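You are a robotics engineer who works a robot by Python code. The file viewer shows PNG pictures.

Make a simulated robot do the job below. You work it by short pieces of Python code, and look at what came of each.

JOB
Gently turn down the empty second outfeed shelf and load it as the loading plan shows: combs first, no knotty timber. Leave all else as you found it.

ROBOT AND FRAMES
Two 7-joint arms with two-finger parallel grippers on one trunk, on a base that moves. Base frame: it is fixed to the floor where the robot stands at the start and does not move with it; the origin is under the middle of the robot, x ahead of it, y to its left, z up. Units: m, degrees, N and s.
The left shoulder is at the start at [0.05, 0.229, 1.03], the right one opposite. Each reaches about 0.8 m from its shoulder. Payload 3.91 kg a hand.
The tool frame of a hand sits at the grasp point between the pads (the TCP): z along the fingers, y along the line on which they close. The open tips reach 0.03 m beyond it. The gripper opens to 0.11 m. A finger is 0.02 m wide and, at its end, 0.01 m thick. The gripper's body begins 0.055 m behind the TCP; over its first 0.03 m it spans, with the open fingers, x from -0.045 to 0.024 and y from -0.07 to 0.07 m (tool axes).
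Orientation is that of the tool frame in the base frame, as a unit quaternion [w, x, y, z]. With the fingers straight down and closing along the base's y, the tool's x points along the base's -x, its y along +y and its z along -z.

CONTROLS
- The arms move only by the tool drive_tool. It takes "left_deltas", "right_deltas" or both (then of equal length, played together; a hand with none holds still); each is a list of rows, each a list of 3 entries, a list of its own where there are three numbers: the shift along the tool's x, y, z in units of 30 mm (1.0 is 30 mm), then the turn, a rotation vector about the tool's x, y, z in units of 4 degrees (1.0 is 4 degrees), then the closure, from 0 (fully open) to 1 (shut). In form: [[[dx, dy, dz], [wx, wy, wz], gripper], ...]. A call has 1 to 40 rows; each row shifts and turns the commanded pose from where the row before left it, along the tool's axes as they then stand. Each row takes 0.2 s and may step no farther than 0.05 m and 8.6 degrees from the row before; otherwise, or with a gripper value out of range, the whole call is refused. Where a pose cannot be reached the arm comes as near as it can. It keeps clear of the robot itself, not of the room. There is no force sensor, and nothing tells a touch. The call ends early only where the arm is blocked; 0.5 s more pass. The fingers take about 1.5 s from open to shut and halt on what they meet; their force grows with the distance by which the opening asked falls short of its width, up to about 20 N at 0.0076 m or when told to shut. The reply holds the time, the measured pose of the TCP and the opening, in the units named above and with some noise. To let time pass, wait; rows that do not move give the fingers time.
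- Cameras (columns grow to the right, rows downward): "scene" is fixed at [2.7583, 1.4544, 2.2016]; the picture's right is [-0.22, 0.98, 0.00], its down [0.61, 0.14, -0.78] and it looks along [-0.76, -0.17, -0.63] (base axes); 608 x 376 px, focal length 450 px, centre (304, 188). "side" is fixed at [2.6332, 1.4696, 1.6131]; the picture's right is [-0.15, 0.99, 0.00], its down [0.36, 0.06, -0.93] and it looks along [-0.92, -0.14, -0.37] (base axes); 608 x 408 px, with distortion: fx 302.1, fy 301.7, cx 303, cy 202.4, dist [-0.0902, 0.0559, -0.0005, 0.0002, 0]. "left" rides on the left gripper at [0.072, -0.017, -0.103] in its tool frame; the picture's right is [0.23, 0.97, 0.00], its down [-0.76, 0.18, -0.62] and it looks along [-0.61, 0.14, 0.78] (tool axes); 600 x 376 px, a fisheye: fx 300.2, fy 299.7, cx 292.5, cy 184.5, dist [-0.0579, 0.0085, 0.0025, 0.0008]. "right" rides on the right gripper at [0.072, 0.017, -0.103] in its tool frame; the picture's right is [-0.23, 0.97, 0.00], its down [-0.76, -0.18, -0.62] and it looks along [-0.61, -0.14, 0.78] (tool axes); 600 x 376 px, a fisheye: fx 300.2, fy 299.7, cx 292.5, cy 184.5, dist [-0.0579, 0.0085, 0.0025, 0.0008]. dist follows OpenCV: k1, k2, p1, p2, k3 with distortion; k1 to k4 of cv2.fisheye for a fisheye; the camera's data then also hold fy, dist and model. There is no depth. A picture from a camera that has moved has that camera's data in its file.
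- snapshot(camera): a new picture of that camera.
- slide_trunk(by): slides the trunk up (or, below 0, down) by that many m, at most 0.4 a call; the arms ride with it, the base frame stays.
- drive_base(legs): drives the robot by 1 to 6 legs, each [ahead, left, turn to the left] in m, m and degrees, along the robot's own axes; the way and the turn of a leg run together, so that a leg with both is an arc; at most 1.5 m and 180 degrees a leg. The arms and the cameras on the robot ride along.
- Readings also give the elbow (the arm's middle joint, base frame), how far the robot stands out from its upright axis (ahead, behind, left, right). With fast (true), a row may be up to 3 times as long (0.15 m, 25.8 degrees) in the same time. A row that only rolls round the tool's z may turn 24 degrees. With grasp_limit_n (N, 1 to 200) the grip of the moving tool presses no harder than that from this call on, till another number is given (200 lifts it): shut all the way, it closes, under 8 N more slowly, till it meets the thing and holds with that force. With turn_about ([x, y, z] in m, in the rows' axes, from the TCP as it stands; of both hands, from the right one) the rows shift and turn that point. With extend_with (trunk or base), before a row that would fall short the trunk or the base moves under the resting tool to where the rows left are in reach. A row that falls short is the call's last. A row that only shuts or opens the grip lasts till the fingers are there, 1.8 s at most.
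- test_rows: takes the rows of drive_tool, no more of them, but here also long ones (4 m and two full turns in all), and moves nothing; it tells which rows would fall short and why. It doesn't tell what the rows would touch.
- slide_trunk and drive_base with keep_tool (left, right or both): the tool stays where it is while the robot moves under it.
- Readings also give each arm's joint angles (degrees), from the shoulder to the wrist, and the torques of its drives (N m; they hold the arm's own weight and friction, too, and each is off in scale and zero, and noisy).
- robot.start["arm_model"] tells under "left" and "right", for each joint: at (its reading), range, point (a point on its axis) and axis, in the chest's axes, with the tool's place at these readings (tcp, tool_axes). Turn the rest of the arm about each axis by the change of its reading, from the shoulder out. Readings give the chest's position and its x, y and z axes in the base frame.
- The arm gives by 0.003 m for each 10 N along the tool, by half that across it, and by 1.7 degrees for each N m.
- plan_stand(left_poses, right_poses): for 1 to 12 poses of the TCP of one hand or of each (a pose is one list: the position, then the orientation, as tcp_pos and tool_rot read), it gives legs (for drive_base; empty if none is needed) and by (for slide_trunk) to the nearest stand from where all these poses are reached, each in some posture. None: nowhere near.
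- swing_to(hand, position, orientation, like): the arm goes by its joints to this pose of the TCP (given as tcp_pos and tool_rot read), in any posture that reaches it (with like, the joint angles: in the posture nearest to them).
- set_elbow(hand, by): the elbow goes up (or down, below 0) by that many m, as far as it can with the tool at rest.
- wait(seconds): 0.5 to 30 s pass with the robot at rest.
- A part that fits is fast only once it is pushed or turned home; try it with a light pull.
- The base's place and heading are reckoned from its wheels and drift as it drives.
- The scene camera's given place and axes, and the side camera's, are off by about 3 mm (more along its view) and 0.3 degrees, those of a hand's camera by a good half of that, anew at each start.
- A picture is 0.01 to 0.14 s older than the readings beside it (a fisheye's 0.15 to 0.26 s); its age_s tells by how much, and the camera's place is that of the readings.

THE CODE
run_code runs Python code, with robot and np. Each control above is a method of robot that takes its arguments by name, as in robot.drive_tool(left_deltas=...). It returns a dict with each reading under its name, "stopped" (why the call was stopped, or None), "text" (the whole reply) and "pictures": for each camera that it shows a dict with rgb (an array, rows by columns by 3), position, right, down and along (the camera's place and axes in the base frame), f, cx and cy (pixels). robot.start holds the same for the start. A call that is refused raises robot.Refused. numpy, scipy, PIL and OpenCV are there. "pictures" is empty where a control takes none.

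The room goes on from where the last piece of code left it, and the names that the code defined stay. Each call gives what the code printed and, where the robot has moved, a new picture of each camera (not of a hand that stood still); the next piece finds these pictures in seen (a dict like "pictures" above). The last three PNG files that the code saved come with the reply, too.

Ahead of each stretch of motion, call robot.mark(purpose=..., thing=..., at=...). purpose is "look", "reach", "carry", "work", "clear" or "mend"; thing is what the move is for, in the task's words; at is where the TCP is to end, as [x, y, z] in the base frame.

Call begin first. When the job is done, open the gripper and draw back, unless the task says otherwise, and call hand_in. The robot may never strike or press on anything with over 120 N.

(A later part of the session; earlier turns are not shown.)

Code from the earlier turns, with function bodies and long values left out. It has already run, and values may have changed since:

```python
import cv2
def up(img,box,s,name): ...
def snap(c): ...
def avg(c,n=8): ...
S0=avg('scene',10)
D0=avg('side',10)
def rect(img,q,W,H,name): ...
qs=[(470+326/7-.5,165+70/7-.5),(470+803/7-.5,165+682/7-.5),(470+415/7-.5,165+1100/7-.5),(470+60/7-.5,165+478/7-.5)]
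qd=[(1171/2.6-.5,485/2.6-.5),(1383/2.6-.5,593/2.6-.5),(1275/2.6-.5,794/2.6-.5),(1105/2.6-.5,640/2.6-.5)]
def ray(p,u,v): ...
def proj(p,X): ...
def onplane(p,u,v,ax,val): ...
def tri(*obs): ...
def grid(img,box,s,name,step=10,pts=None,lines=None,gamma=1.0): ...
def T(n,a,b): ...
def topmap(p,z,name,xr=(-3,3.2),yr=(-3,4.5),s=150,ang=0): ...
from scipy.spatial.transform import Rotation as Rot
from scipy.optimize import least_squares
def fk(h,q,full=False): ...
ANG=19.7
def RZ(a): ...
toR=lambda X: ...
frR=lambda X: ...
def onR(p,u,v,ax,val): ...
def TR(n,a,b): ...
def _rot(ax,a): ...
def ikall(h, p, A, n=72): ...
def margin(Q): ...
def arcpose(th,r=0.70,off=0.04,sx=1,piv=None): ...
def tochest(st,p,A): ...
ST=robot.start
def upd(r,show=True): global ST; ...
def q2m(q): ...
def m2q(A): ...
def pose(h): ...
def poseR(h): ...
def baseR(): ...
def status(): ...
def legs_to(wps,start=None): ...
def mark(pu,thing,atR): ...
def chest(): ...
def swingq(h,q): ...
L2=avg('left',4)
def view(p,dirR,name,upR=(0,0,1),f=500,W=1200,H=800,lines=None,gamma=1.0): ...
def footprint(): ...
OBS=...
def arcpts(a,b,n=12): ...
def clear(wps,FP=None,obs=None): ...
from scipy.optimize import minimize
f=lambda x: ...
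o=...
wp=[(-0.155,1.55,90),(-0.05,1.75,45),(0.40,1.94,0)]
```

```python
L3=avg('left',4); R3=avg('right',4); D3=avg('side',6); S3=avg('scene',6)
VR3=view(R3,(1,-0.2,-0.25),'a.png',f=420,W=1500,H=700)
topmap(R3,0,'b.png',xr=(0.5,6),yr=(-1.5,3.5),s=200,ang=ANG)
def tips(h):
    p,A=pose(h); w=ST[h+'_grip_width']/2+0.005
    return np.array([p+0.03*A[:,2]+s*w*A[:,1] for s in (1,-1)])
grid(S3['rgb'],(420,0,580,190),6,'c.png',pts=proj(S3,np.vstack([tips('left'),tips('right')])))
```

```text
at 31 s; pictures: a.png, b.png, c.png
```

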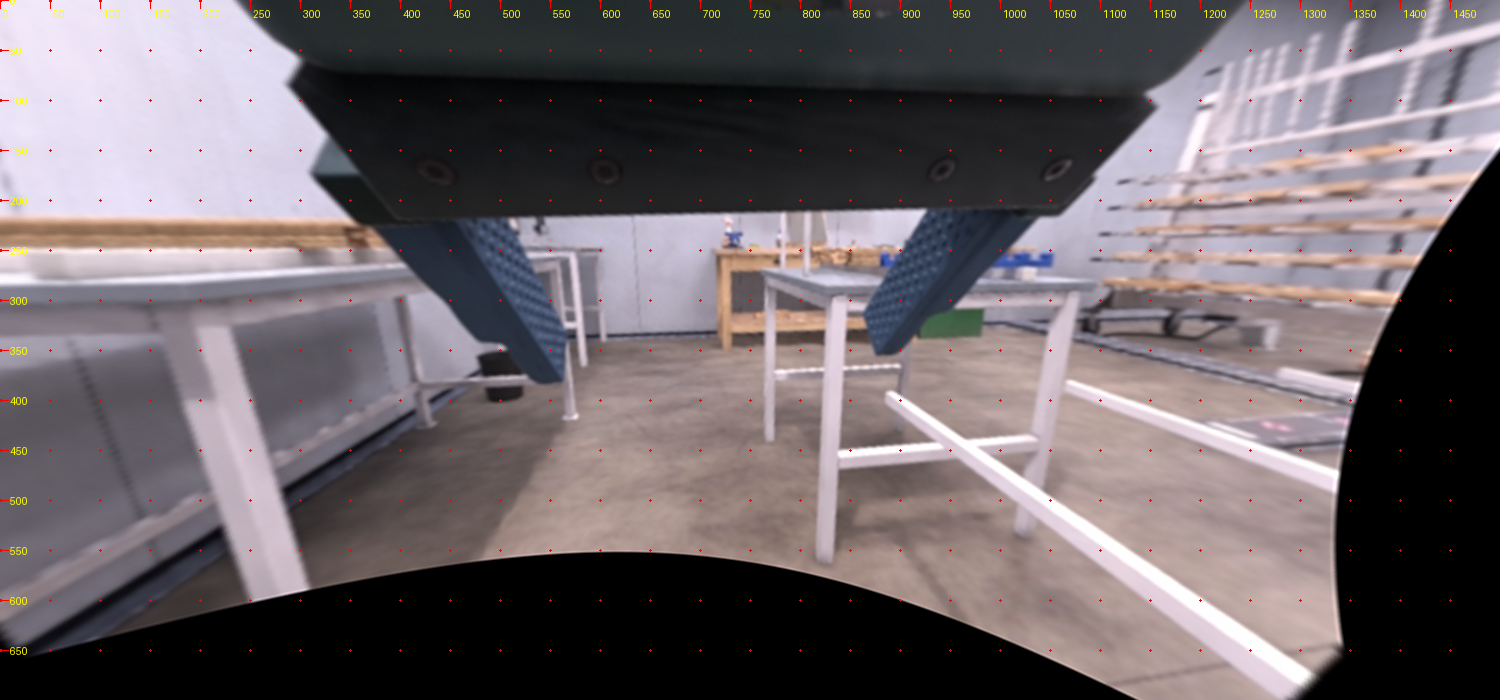

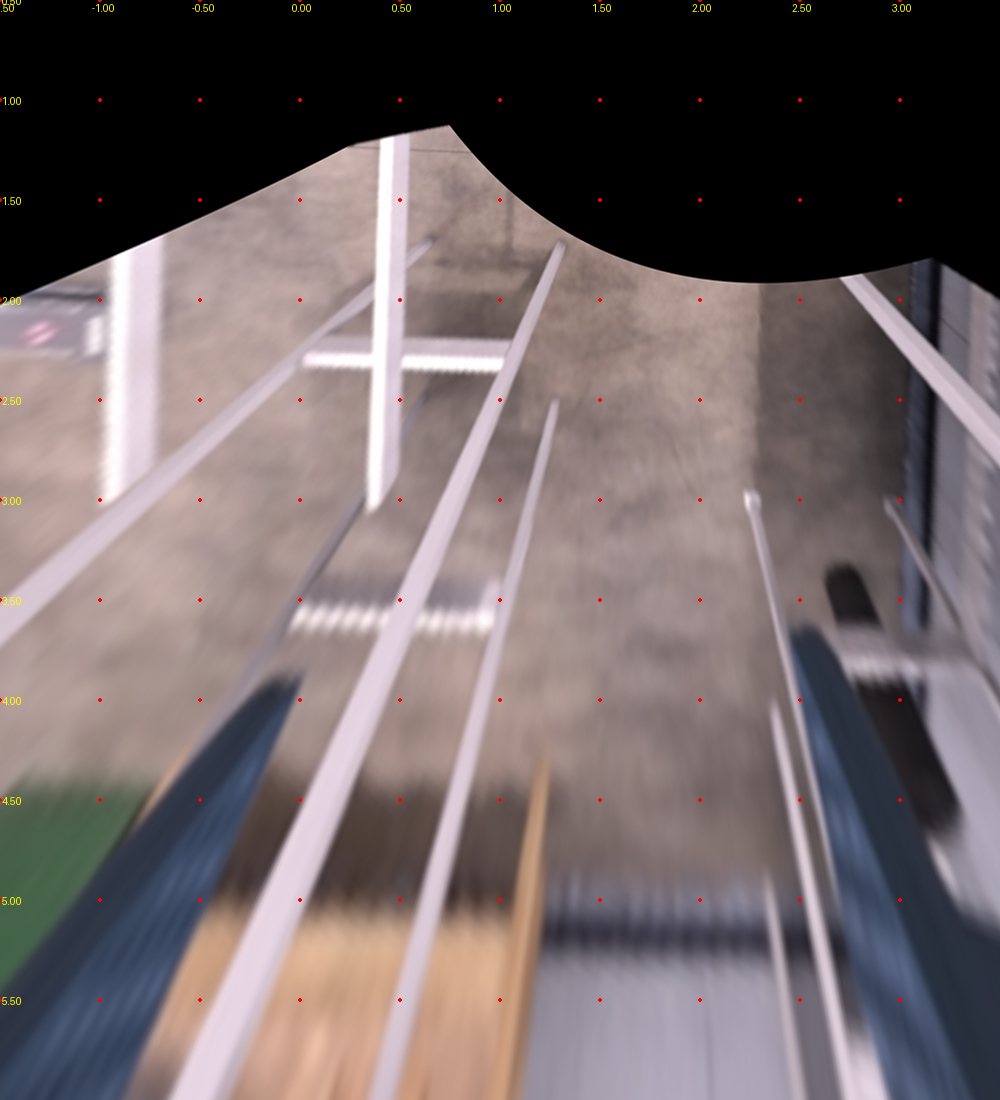

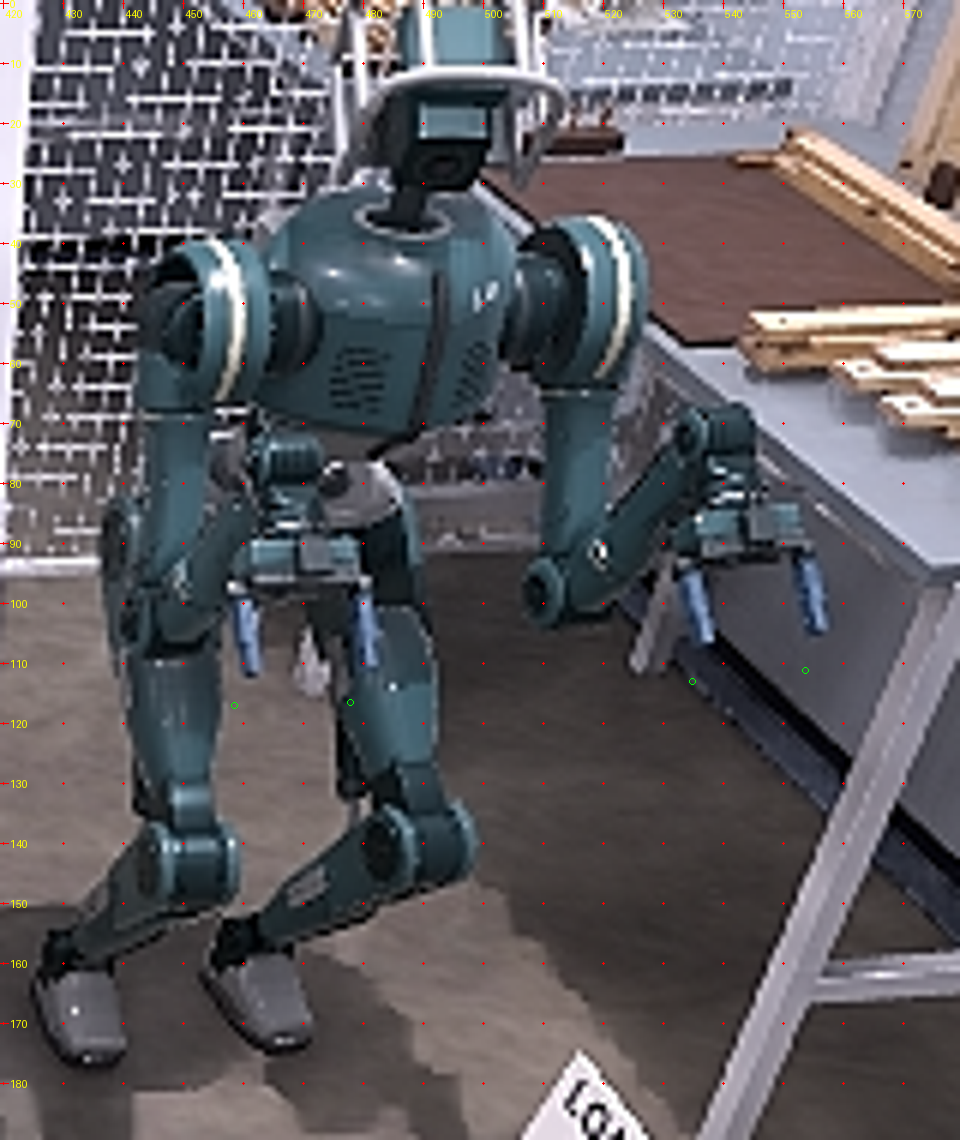

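```python
grid(D3['rgb'],(360,100,470,250),8,'a.png',pts=proj(D3,np.vstack([tips('left'),tips('right')])))
grid(R3['rgb'],(0,0,330,240),4.5,'b.png',step=10)
print(onR(S0,316,337.5,2,0),onR(D0,291.5,371,2,0))
```

```text
[1.6904 0.6834 0.    ] [1.6994 0.6751 0.    ]
at 31 s; pictures: a.png, b.png
```

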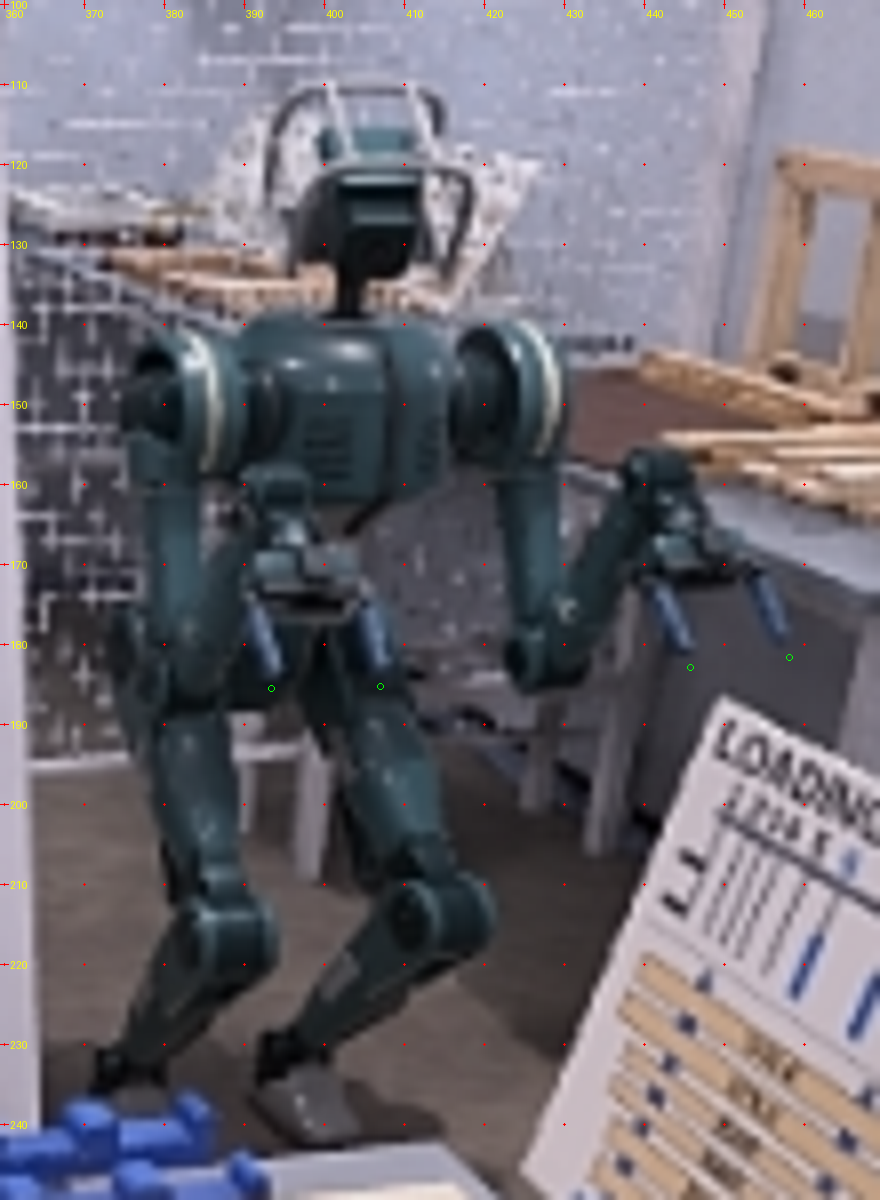

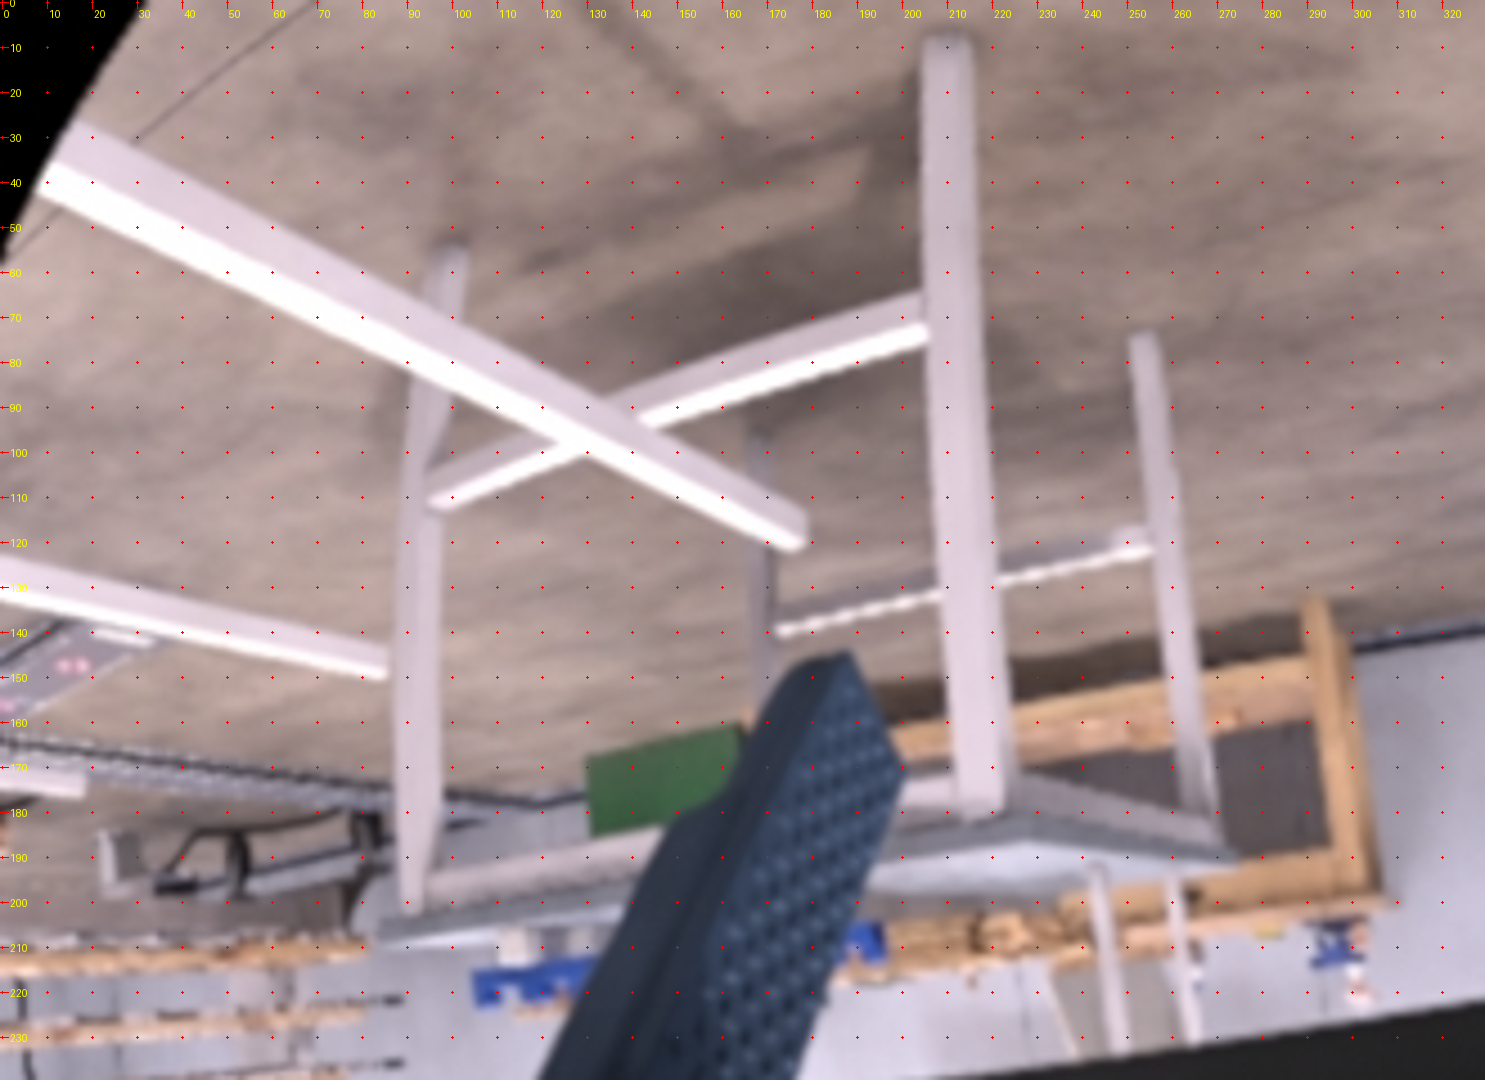

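```python
def camfix(p,e):
    q=dict(p); R=Rot.from_rotvec(np.radians(e[:3])).as_matrix()
    for k in ('right','down','along'): q[k]=R@p[k]
    q['position']=p['position']+e[3:6]; return q
def odofix(X,o,c):  # o: du,dw,dtheta about centre c (base frame)
    return (np.array(X)-c)@RZ(o[2]).T+c+frR([o[0],o[1],0])
def viewfix(p,o,c):
    q=dict(p)
    for k in ('right','down','along'): q[k]=RZ(o[2])@p[k]
    q['position']=odofix(p['position'],o,c); return q
MATCH={'tip8':((181.3,265.3),(167.7,299)),'tip7':((103.3,271.7),(96,305.8)),'tip6':((28,277.8),(20.3,314.2)),
'b8':((185.3,116),(185.2,189)),'b7':((120.7,119.8),(134.6,192)),'b6':((58,123.3),(85,194.8)),'b5':((24.8,125.2),(58,196.4)),
'b9':((307.7,109.3),(279.7,183.5)),'b10':((390.2,105),(342,180.2)),'b10_3':((391.2,63.8),(340.2,150.6)),'b10_4':((392.6,20.3),(338.5,120.6)),
'tFL':((305.5,228.7),(277.5,256)),'tFR':((470.5,215.8),(414.6,242.7)),'f1':((460,104),(389.3,203)),'f2':((471.5,115),(398,209)),
'knot':((395.3,303.5),(362.7,299.8)),'pTL':(qs[0],qd[0]),'pTR':(qs[1],qd[1]),'pBR':(qs[2],qd[2]),'f3':((316,337.5),(291.5,371))}
names=list(MATCH); X0=np.array([tri((S0,*MATCH[n][0]),(D0,*MATCH[n][1]))[0] for n in names])
T3=np.vstack([tips('left'),tips('right')]); c3=frR([*baseR()[:2],0])
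oS=np.array([(556.3,104.8),(537.2,106.3),(481.3,110.5),(461.3,111.8)]); oD=np.array([(457.3,180),(444.8,180.8),(407,183.8),(393.7,184.5)])
p_,A_=np.array(robot.start['right_tcp_pos']),q2m(robot.start['right_tool_rot']); Ts=np.array([p_+0.03*A_[:,2]+s*0.06*A_[:,1] for s in (1,-1)])
print(proj(D0,Ts))
def resid(x):
    S=camfix(S0,x[:6]); D=camfix(D0,x[6:12]); o=x[12:15]; X=x[15:].reshape(-1,3); I=names.index
    r=[x[:3]/0.2,x[3:6]/0.003,x[6:9]/0.2,x[9:12]/0.003,o/[0.05,0.05,1.5]]
    r.append((proj(S,X)-np.array([MATCH[n][0] for n in names])).ravel()/0.5); r.append((proj(D,X)-np.array([MATCH[n][1] for n in names])).ravel()/0.5)
    r.append(X[[I('f1'),I('f2'),I('f3')],2]/0.005)
    zb=X[[I(n) for n in ('b5','b6','b7','b8','b9','b10')],2]; r.append((zb-zb.mean())/0.002)
    r.append([(X[I('tFL'),2]-X[I('tFR'),2])/0.002])
    Tt=odofix(T3,o,c3); r.append((proj(S,Tt)-oS).ravel()/0.6); r.append((proj(D,Tt)-oD).ravel()/0.6)
    V=viewfix(R3,o,c3); r.append((proj(V,X[[I('tFR')]])-[(226,192)]).ravel()/3); r.append((proj(V,X[[I('tFL')]])-[(83,210.5)]).ravel()/3)
    return np.concatenate(r)
sol=least_squares(resid,np.r_[np.zeros(15),X0.ravel()]); x=sol.x
print(x[:6],x[6:12],x[12:15],sol.cost); 
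for n,X in zip(names,x[15:].reshape(-1,3)): print(n,toR(X))
ES,ED=x[:6].copy(),x[6:12].copy(); print(proj(camfix(D0,ED),Ts)); print(sol.fun[-22:])
```

```text
[[156.2862 148.8067]
 [143.6041 148.5189]]
[-0.1358 -0.2415  0.0449 -0.0014 -0.0003 -0.0025] [-0.0656 -0.0216 -0.0604  0.0016  0.0003  0.0018] [-0.0403  0.0184  0.9639] 10.003979362237521
tip8 [1.5745 0.0288 0.5452]
tip7 [ 1.5689 -0.3344  0.5471]
tip6 [ 1.568  -0.6732  0.5531]
b8 [0.7476 0.0421 0.8908]
b7 [ 0.7427 -0.3193  0.8909]
b6 [ 0.7357 -0.6622  0.8909]
b5 [ 0.7328 -0.8405  0.8909]
b9 [0.7621 0.7497 0.8909]
b10 [0.7753 1.2453 0.8909]
b10_3 [0.6915 1.2477 1.1127]
b10_4 [0.6285 1.2451 1.3409]
tFL [1.6649 0.6216 0.8038]
tFR [1.6794 1.3769 0.804 ]
f1 [-0.7297  2.4941  0.0007]
f2 [-0.5047  2.517   0.0004]
knot [2.166  0.8733 0.8927]
pTL [1.8884 1.3665 1.2009]
pTR [2.3117 1.3557 1.2034]
pBR [2.3053 1.2872 0.9091]
f3 [1.7006 0.674  0.0002]
[[156.1195 149.1206]
 [143.4399 148.8493]]
[-0.     -0.1112 -1.3688 -0.0427 -0.2772  0.8951 -0.3959  0.5542  1.2662 -0.4214 -0.3934 -0.3238  0.505   0.5363  0.6492 -0.3389  0.7067 -0.8515  0.5365
 -1.0655  0.619   0.074 ]
at 31 s; pictures: none, as the robot has not moved
```

```python
# room frame: u out of the rack, w along it.  X_room = RZ(OA) X_odo + OT
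ANG_T=18.6; RT=RZ(-ANG_T)
o=x[12:15]; OA=o[2]-ANG_T; OT=RT@odofix(np.zeros(3),o,c3)
def toR(X): return np.array(X,float)@RZ(OA).T+OT
def frR(X): return (np.array(X,float)-OT)@RZ(OA)
def poseR(h):
    p,A=pose(h); return toR(p),RZ(OA)@A
def baseR():
    x_,y_,a=ST['robot x, y, heading']; p=toR([x_,y_,0]); return np.array([p[0],p[1],a+OA])
def camR(p,c):
    if c in('scene','side'):
        q=camfix(p,ES if c=='scene' else ED); R=RT; t=np.zeros(3)
    else: q=dict(p); R=RZ(OA); t=OT
    for k in ('right','down','along'): q[k]=R@q[k]
    q['position']=R@q['position']+t; return q
def shot(c,n=4):
    Ls=[snap(c) for i in range(n)]; p=dict(Ls[-1])
    p['rgb']=np.clip(np.mean([l['rgb'].astype(float) for l in Ls],0),0,255).astype(np.uint8)
    for k in ('position','right','down','along'): p[k]=np.mean([l[k] for l in Ls],0)
    return camR(p,c)
def shiftR(du,dw,da=0,about=None):
    # the room position of what the robot carries is corrected by (du,dw,da) about a room point
    global OA,OT
    c=np.array([*(baseR()[:2] if about is None else about[:2]),0.])
    OT=RZ(da)@(OT-c)+c+[du,dw,0]; OA+=da
def view(p,d,name,upv=(0,0,1),f=500,W=1200,H=800,lines=None,pts=None,gamma=1.0,step=50):
    z=np.array(d,float)/np.linalg.norm(d); x_=np.cross(z,upv); x_/=np.linalg.norm(x_); y=np.cross(z,x_)
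    V=dict(position=p['position'],right=x_,down=y,along=z,f=f,cx=W/2,cy=H/2)
    uu,vv=np.meshgrid(np.arange(W),np.arange(H))
    dd=((uu.ravel()-W/2)/f)[:,None]*x_+((vv.ravel()-H/2)/f)[:,None]*y+z
    uv=proj(p,p['position']+dd)
    V['rgb']=cv2.remap(p['rgb'],uv[:,0].reshape(H,W).astype(np.float32),uv[:,1].reshape(H,W).astype(np.float32),cv2.INTER_CUBIC)
    grid(V['rgb'],(0,0,W,H),1,name,step=step,lines=None if lines is None else [proj(V,l) for l in lines],pts=None if pts is None else proj(V,pts),gamma=gamma); return V
def tips(h):
    p,A=poseR(h); w=ST[h+'_grip_width']/2+0.005
    return np.array([p+0.03*A[:,2]+s*w*A[:,1] for s in (1,-1)])
SR,DR=camR(S0,'scene'),camR(D0,'side')
def TR(n,a,b):
    X,e=tri((SR,*a),(DR,*b)); print(n,X,e); return X
for n in ('tip6','tip7','tip8','b6','b7','b10','b10_3','tFL','tFR','knot'): TR(n,*MATCH[n])
TR('s1 pin8',(191.8,165.5),(188.5,229.5)); TR('s1 pin7',(129.8,169.5),(138,232.5)); TR('s1 pin9',(308.8,158.3),(282.2,222.2))
for n,u,v in [('s2 bolt7',134.6,192),('s3',132.3,159.3),('s4',129.5,126.7),('s2 tip',114.5,85.5),('s3 tip',111,48)]: print(n,onplane(DR,u,v,1,-0.305))
print(onplane(DR,345,84,1,1.26))
status()
from scipy.spatial.transform import Slerp
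def path(start,wps,v=0.035,wv=6.0,blend=0.04,vend=None):
    # start,(p,A); wps list of (p,A[,speed factor]); returns poses spaced for rows, eased at both ends
    P_=[np.array(start[0],float)]+[np.array(w[0],float) for w in wps]; A_=[start[1]]+[w[1] for w in wps]
    Rs=Rot.from_matrix(A_); dur=[]
    for i,w in enumerate(wps):
        k=w[2] if len(w)>2 else 1
        dur.append(max(np.linalg.norm(P_[i+1]-P_[i])/v,np.degrees((Rs[i].inv()*Rs[i+1]).magnitude())/wv,1e-3)/k)
    Tk=np.r_[0,np.cumsum(dur)]; sl=Slerp(Tk,Rs); Tt=Tk[-1]
    e=min(3.0,Tt); n=int(np.ceil(Tt+e)); ts=np.arange(1,n+1)*(Tt+e)/n
    out=[]
    for t in ts:   # moving average over e rows rounds the corners and eases the ends
        s=np.clip(np.linspace(t-e,t,15),0,Tt); p=np.array([np.interp(s,Tk,np.array(P_)[:,j]).mean() for j in range(3)])
        out.append((p,sl(s).mean().as_matrix()))
    return out
def torows(start,poses,g):
    p,A=start; rows=[]; G=g if hasattr(g,'__len__') else [g]*len(poses)
    for (q,B),gg in zip(poses,G):
        d=A.T@(q-p)/0.03; w=Rot.from_matrix(A.T@B).as_rotvec(degrees=True)/4
        rows.append([[round(float(a),4) for a in d],[round(float(a),4) for a in w],round(float(gg),4)]); p,A=q,B
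    return rows
GR={'left':0.0,'right':0.0}
def clo(w): return float(np.clip(1-w/0.11,0,1))
def go(h,wps=None,g=None,test=False,poses=None,show=True,kw={},**k):
    s=poseR(h); ps=path(s,wps,**k) if poses is None else poses
    g=GR[h] if g is None else g
    G=g if hasattr(g,'__len__') else [GR[h]+(g-GR[h])*min(1,(i+1)/max(1,0.7*len(ps))) for i in range(len(ps))]
    rows=torows(s,ps,G)
    if test:
        r=robot.test_rows(**{h+'_deltas':rows}); print(len(rows),'rows:',r['text']); return r
    r=robot.drive_tool(**{h+'_deltas':rows},**kw); GR[h]=G[-1]; upd(r,show)
    p,A=poseR(h); print('  miss',(p-ps[-1][0]).round(4),'ang',Rot.from_matrix(A@ps[-1][1].T).as_rotvec(degrees=True).round(2), r['text'].split('clock')[0][:400]); return r
PIV=np.array([0.69,1.26,0.825])
def track(h,st,poses,q0=None):
    # best worst-case joint margin along poses by dynamic programming
    prev=None
    for p,A in poses:
        Q=ikall(h,*tochest(st,p,A),n=48)
        if len(Q)==0: return -1,None
        m=margin(Q)
        if prev is None: val=m; hist=[[q] for q in Q]
        else:
            ok=np.abs(Q[:,None,:7]-prev[None,:,:7]).max(2)<35; sc=np.where(ok,val[None,:],-1); j=sc.argmax(1)
            val=np.minimum(m,sc.max(1)); hist=[hist[k]+[q] for k,q in zip(j,Q)]
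        prev=Q
    return val.max(),np.array(hist[val.argmax()])
res=[]
for hd in (-45,-60,-75):
  for u in (1.05,1.15,1.25):
    for w in (1.78,1.84,1.9):
      for z in (1.03,1.08,1.13):
        for sx in (1,-1):
            m,H=track('right',(u,w,hd,z),[arcpose(t,r=0.68,sx=sx) for t in np.linspace(-3,92,11)]); res.append((round(float(m),1),hd,u,w,z,sx))
res.sort(reverse=True); print(res[:14])
```

```text
tip6 [ 1.5806 -0.6428  0.5533] [0.0003, 0.0003]
tip7 [ 1.5753 -0.304   0.5476] [0.0003, 0.0003]
tip8 [1.5737 0.059  0.5455] [0.0004, 0.0004]
b6 [ 0.7519 -0.646   0.8928] [0.0002, 0.0002]
b7 [ 0.7497 -0.3047  0.8914] [0.0003, 0.0003]
b10 [0.7514 1.2603 0.891 ] [0.0014, 0.0014]
b10_3 [0.6675 1.261  1.1127] [0.0011, 0.0011]
tFL [1.6511 0.6538 0.8025] [0.0008, 0.0008]
tFR [1.6447 1.414  0.7975] [0.0002, 0.0002]
knot [2.1487 0.9148 0.8927] [0.0003, 0.0003]
s1 pin8 [0.8139 0.0505 0.5879] [0.0008, 0.0008]
s1 pin7 [ 0.8399 -0.3072  0.6059] [0.0015, 0.0015]
s1 pin9 [0.8351 0.7636 0.6008] [0.0014, 0.0014]
s2 bolt7 [ 0.7498 -0.305   0.8914]
s3 [ 0.6666 -0.305   1.1158]
s4 [ 0.597  -0.305   1.3411]
s2 tip [ 0.7153 -0.305   1.6228]
s3 tip [ 0.6457 -0.305   1.8516]
[0.7274 1.26   1.6164]
t 30.6 baseR [0.32   1.9721 1.8639] chest z 1.0303 out [0.491, 0.295, 0.309, 0.309]
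  left [0.7762 2.2226 0.8722] x [-0.668 -0.005 -0.745] z [ 0.743  0.054 -0.667] w 0.11 q [18.1, 1.8, 0.0, 134.8, -0.2, -104.8, -0.1] tq [7.62, -0.58, 0.97, 3.42, 0.16, 0.83, 0.08]
  right [0.7908 1.7457 0.8734] x [-0.669 -0.039 -0.742] z [ 0.743 -0.008 -0.67 ] w 0.1101 q [18.2, 2.0, 0.0, 134.8, -0.1, -105.0, 0.0] tq [5.48, 0.89, 0.0, 4.06, -0.07, 0.56, -0.03]
[(23.7, -60, 1.15, 1.9, 1.08, -1), (23.4, -45, 1.15, 1.9, 1.13, -1), (23.1, -45, 1.05, 1.9, 1.08, -1), (22.2, -45, 1.05, 1.9, 1.08, 1), (20.5, -75, 1.25, 1.84, 1.13, -1), (17.9, -45, 1.05, 1.84, 1.03, -1), (17.6, -45, 1.15, 1.9, 1.13, 1), (17.5, -45, 1.05, 1.84, 1.08, 1), (17.5, -45, 1.05, 1.84, 1.08, -1), (17.1, -45, 1.05, 1.84, 1.03, 1), (16.9, -45, 1.05, 1.9, 1.03, -1), (16.8, -60, 1.15, 1.9, 1.08, 1), (16.6, -60, 1.15, 1.84, 1.08, 1), (16.6, -60, 1.15, 1.84, 1.08, -1)]
at 31 s; pictures: none, as the robot has not moved
```

```python
L3R,R3R=camR(L3,'left'),camR(R3,'right')
grid(L3['rgb'],(230,0,600,260),4,'a.png',step=10)
grid(R3['rgb'],(360,0,600,230),5,'b.png',step=10)
grid(D0['rgb'],(480,160,608,300),7,'c.png',step=10)
```

```text
at 31 s; pictures: a.png, b.png, c.png
```

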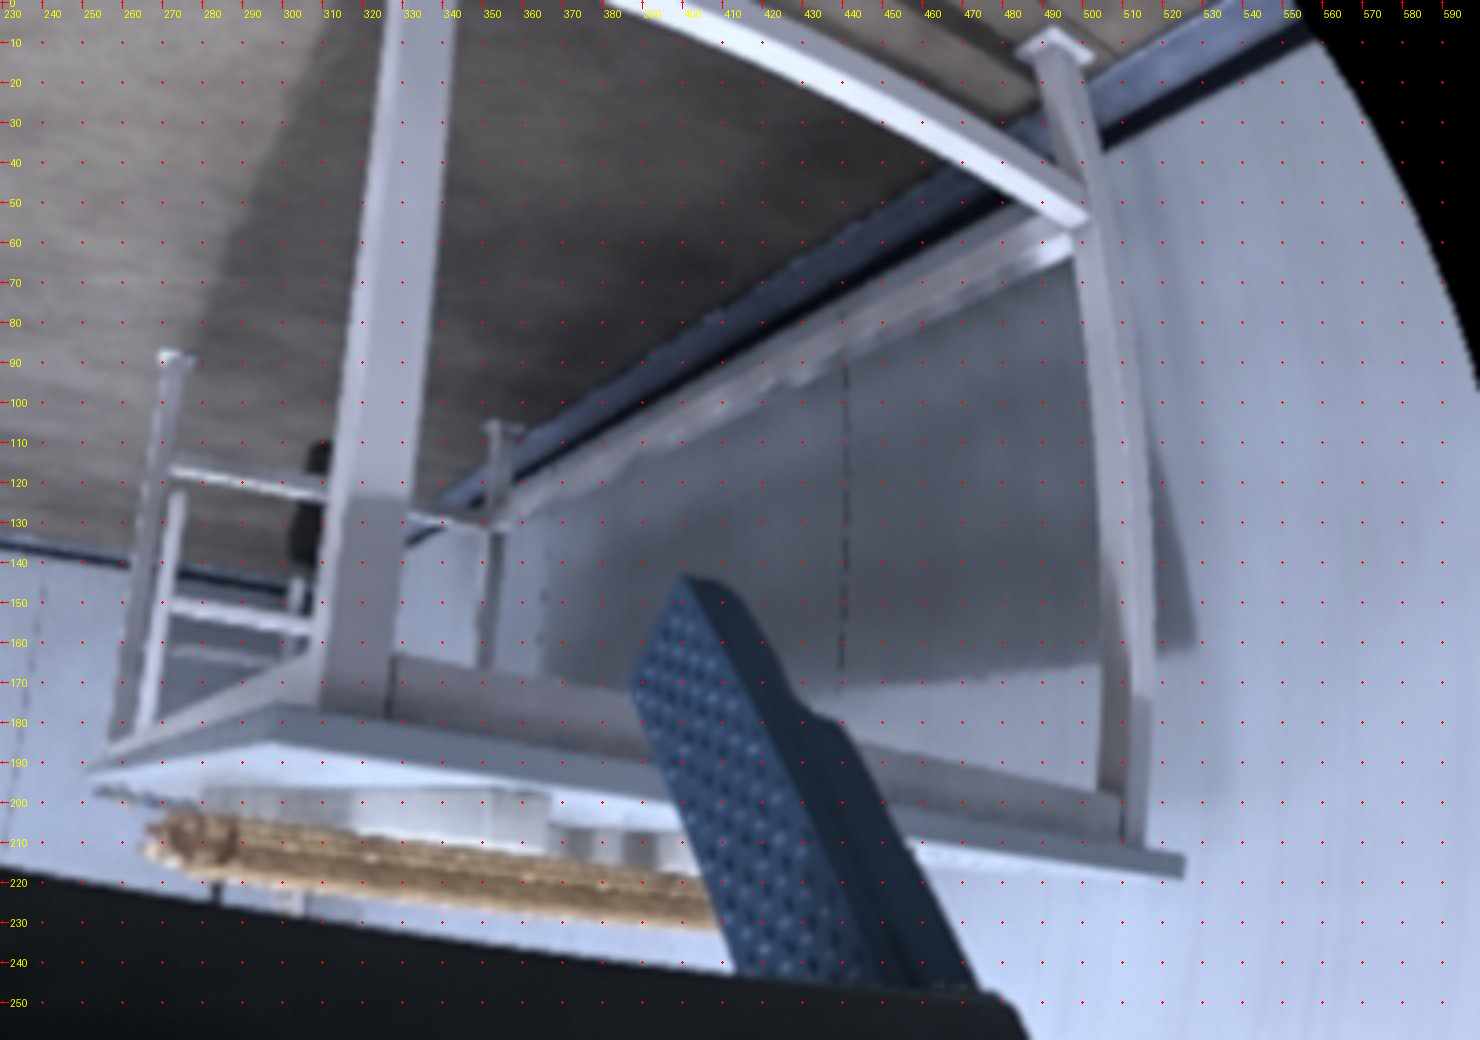

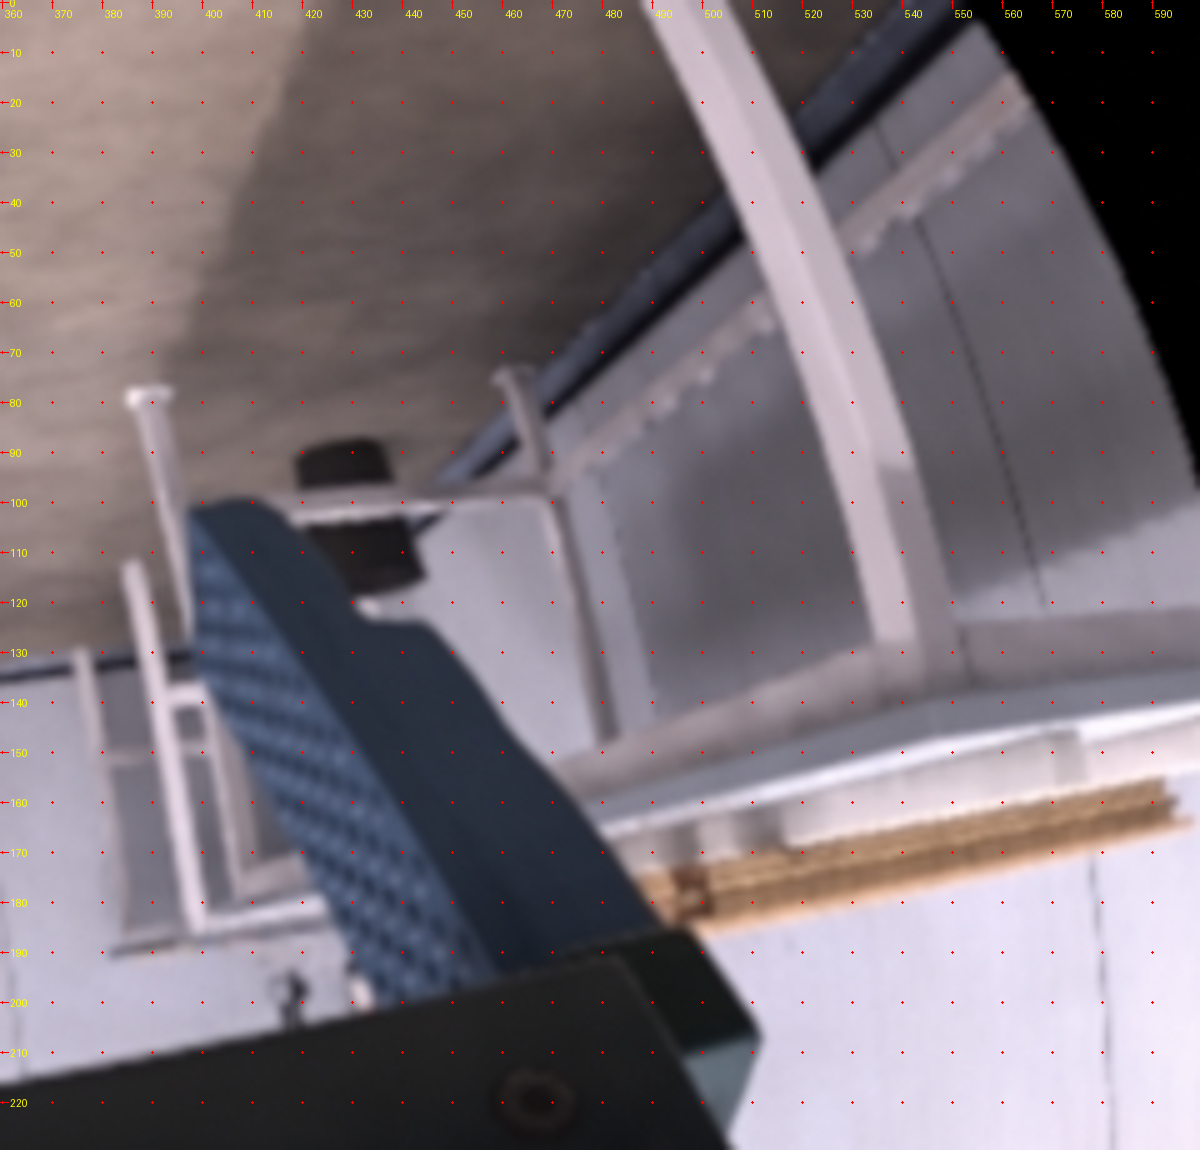

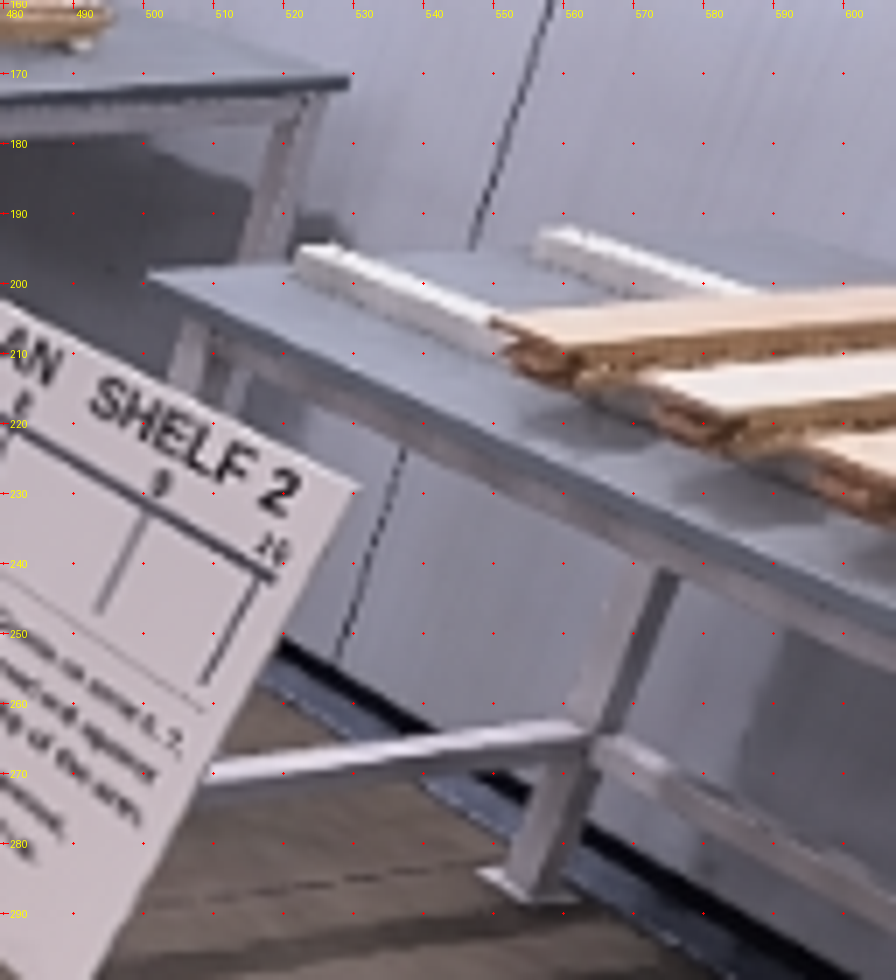

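```python
print(tri((DR,500.5,198.5),(L3R,297,184.5)), tri((L3R,297,184.5),(R3R,532,149)))
print(onplane(L3R,272,88,2,0),onplane(R3R,389,78,2,0), onplane(L3R,493,11,2,0), onplane(DR,555,287,2,0))
print(onplane(DR,607,246,2,0.815), onplane(L3R,250,192.5,0,3.05))
```

```text
(array([1.2458, 2.3234, 0.8472]), [0.001, 0.001]) (array([1.3382, 2.3421, 0.8402]), [0.0004, 0.0004])
[2.891 2.356 0.   ] [2.8948 2.3726 0.    ] [1.2842 3.063  0.    ] [1.3076 3.0606 0.    ]
[1.8994 2.3978 0.815 ] [3.05   2.3254 0.84  ]
at 31 s; pictures: none, as the robot has not moved
```

```python
OBS={'rack':(0.245,0.95,-1.4,1.5),'t2':(-0.6,0.75,2.44,3.2),'t3':(1.24,3.05,2.32,3.2),'table':(1.64,2.56,0.64,1.42)}
wp=[(0.80,1.92,0),(1.10,1.87,-50)]
print(clear([tuple(baseR())]+wp))
mark('reach','second outfeed shelf',[0.72,1.26,1.51])
r=upd(robot.drive_base(legs=legs_to(wp)),False)
r=upd(robot.slide_trunk(by=0.07))
```

```text
{'rack': 0.055, 't2': 0.145, 't3': 0.083, 'table': 0.202}
t 37.3 baseR [  1.0994   1.8693 -49.8361] chest z 1.0999 out [0.491, 0.295, 0.309, 0.309]
  left [1.5811 1.6679 0.9414] x [-0.419  0.522 -0.743] z [ 0.501 -0.549 -0.669] w 0.11 q [18.0, 1.8, 0.1, 134.8, -0.2, -104.7, -0.1] tq [8.35, -0.37, 0.62, 3.56, 0.03, 0.6, 0.01]
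  right [1.2161 1.3621 0.9431] x [-0.444  0.502 -0.742] z [ 0.453 -0.588 -0.67 ] w 0.1101 q [18.1, 2.0, 0.0, 134.8, -0.1, -104.9, 0.0] tq [5.81, -0.19, 0.26, 4.69, 0.03, 0.48, -0.02]
at 37 s; pictures: scene, right, left, side
```

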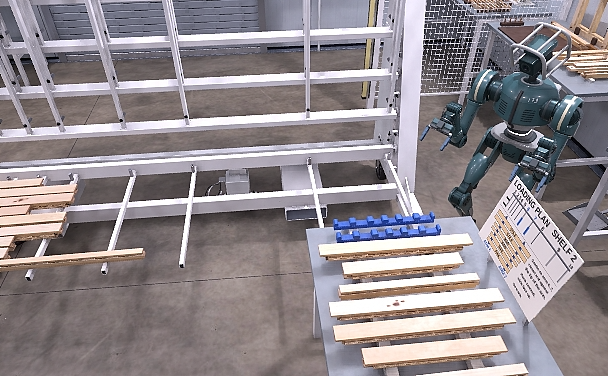

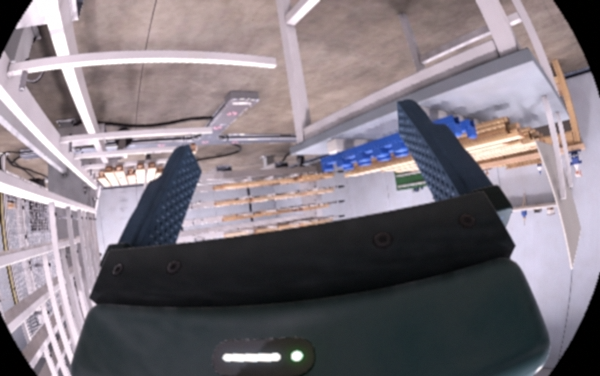

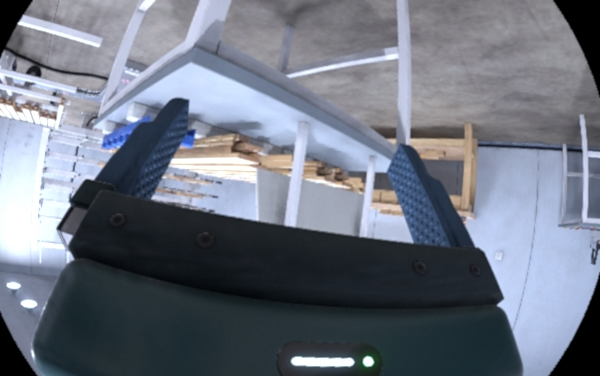

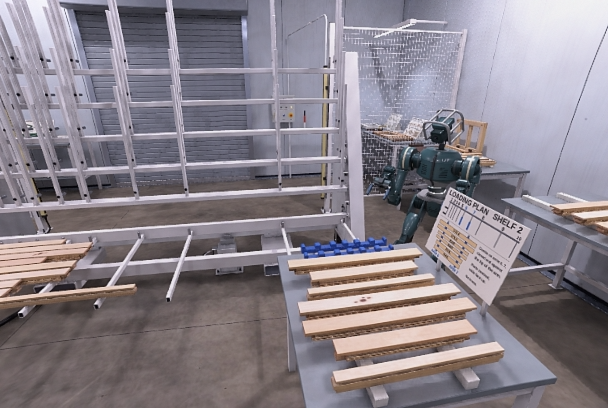

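```python
R4=shot('right',6); L4=shot('left',6); S4=shot('scene'); D4=shot('side')
V4=view(R4,(0,-1,-0.15),'a.png',f=700,W=1500,H=1100,pts=[(1.575,w,0.548) for w in (1.26,0.765,0.059,-0.304,-0.643)]+[(0.835,w,0.6) for w in (1.26,0.765,0.059)]+[(0.751,w,0.891) for w in (0.765,0.059,-0.304)]+[(1.648,0.654,0.8)])
topmap(R4,0,'b.png',xr=(0.5,4),yr=(-3.5,1.5),s=280)
grid(S4['rgb'],(400,90,580,220),7,'c.png',pts=proj(S4,np.vstack([tips('left'),tips('right')])))
```

```text
at 37 s; pictures: a.png, b.png, c.png
```

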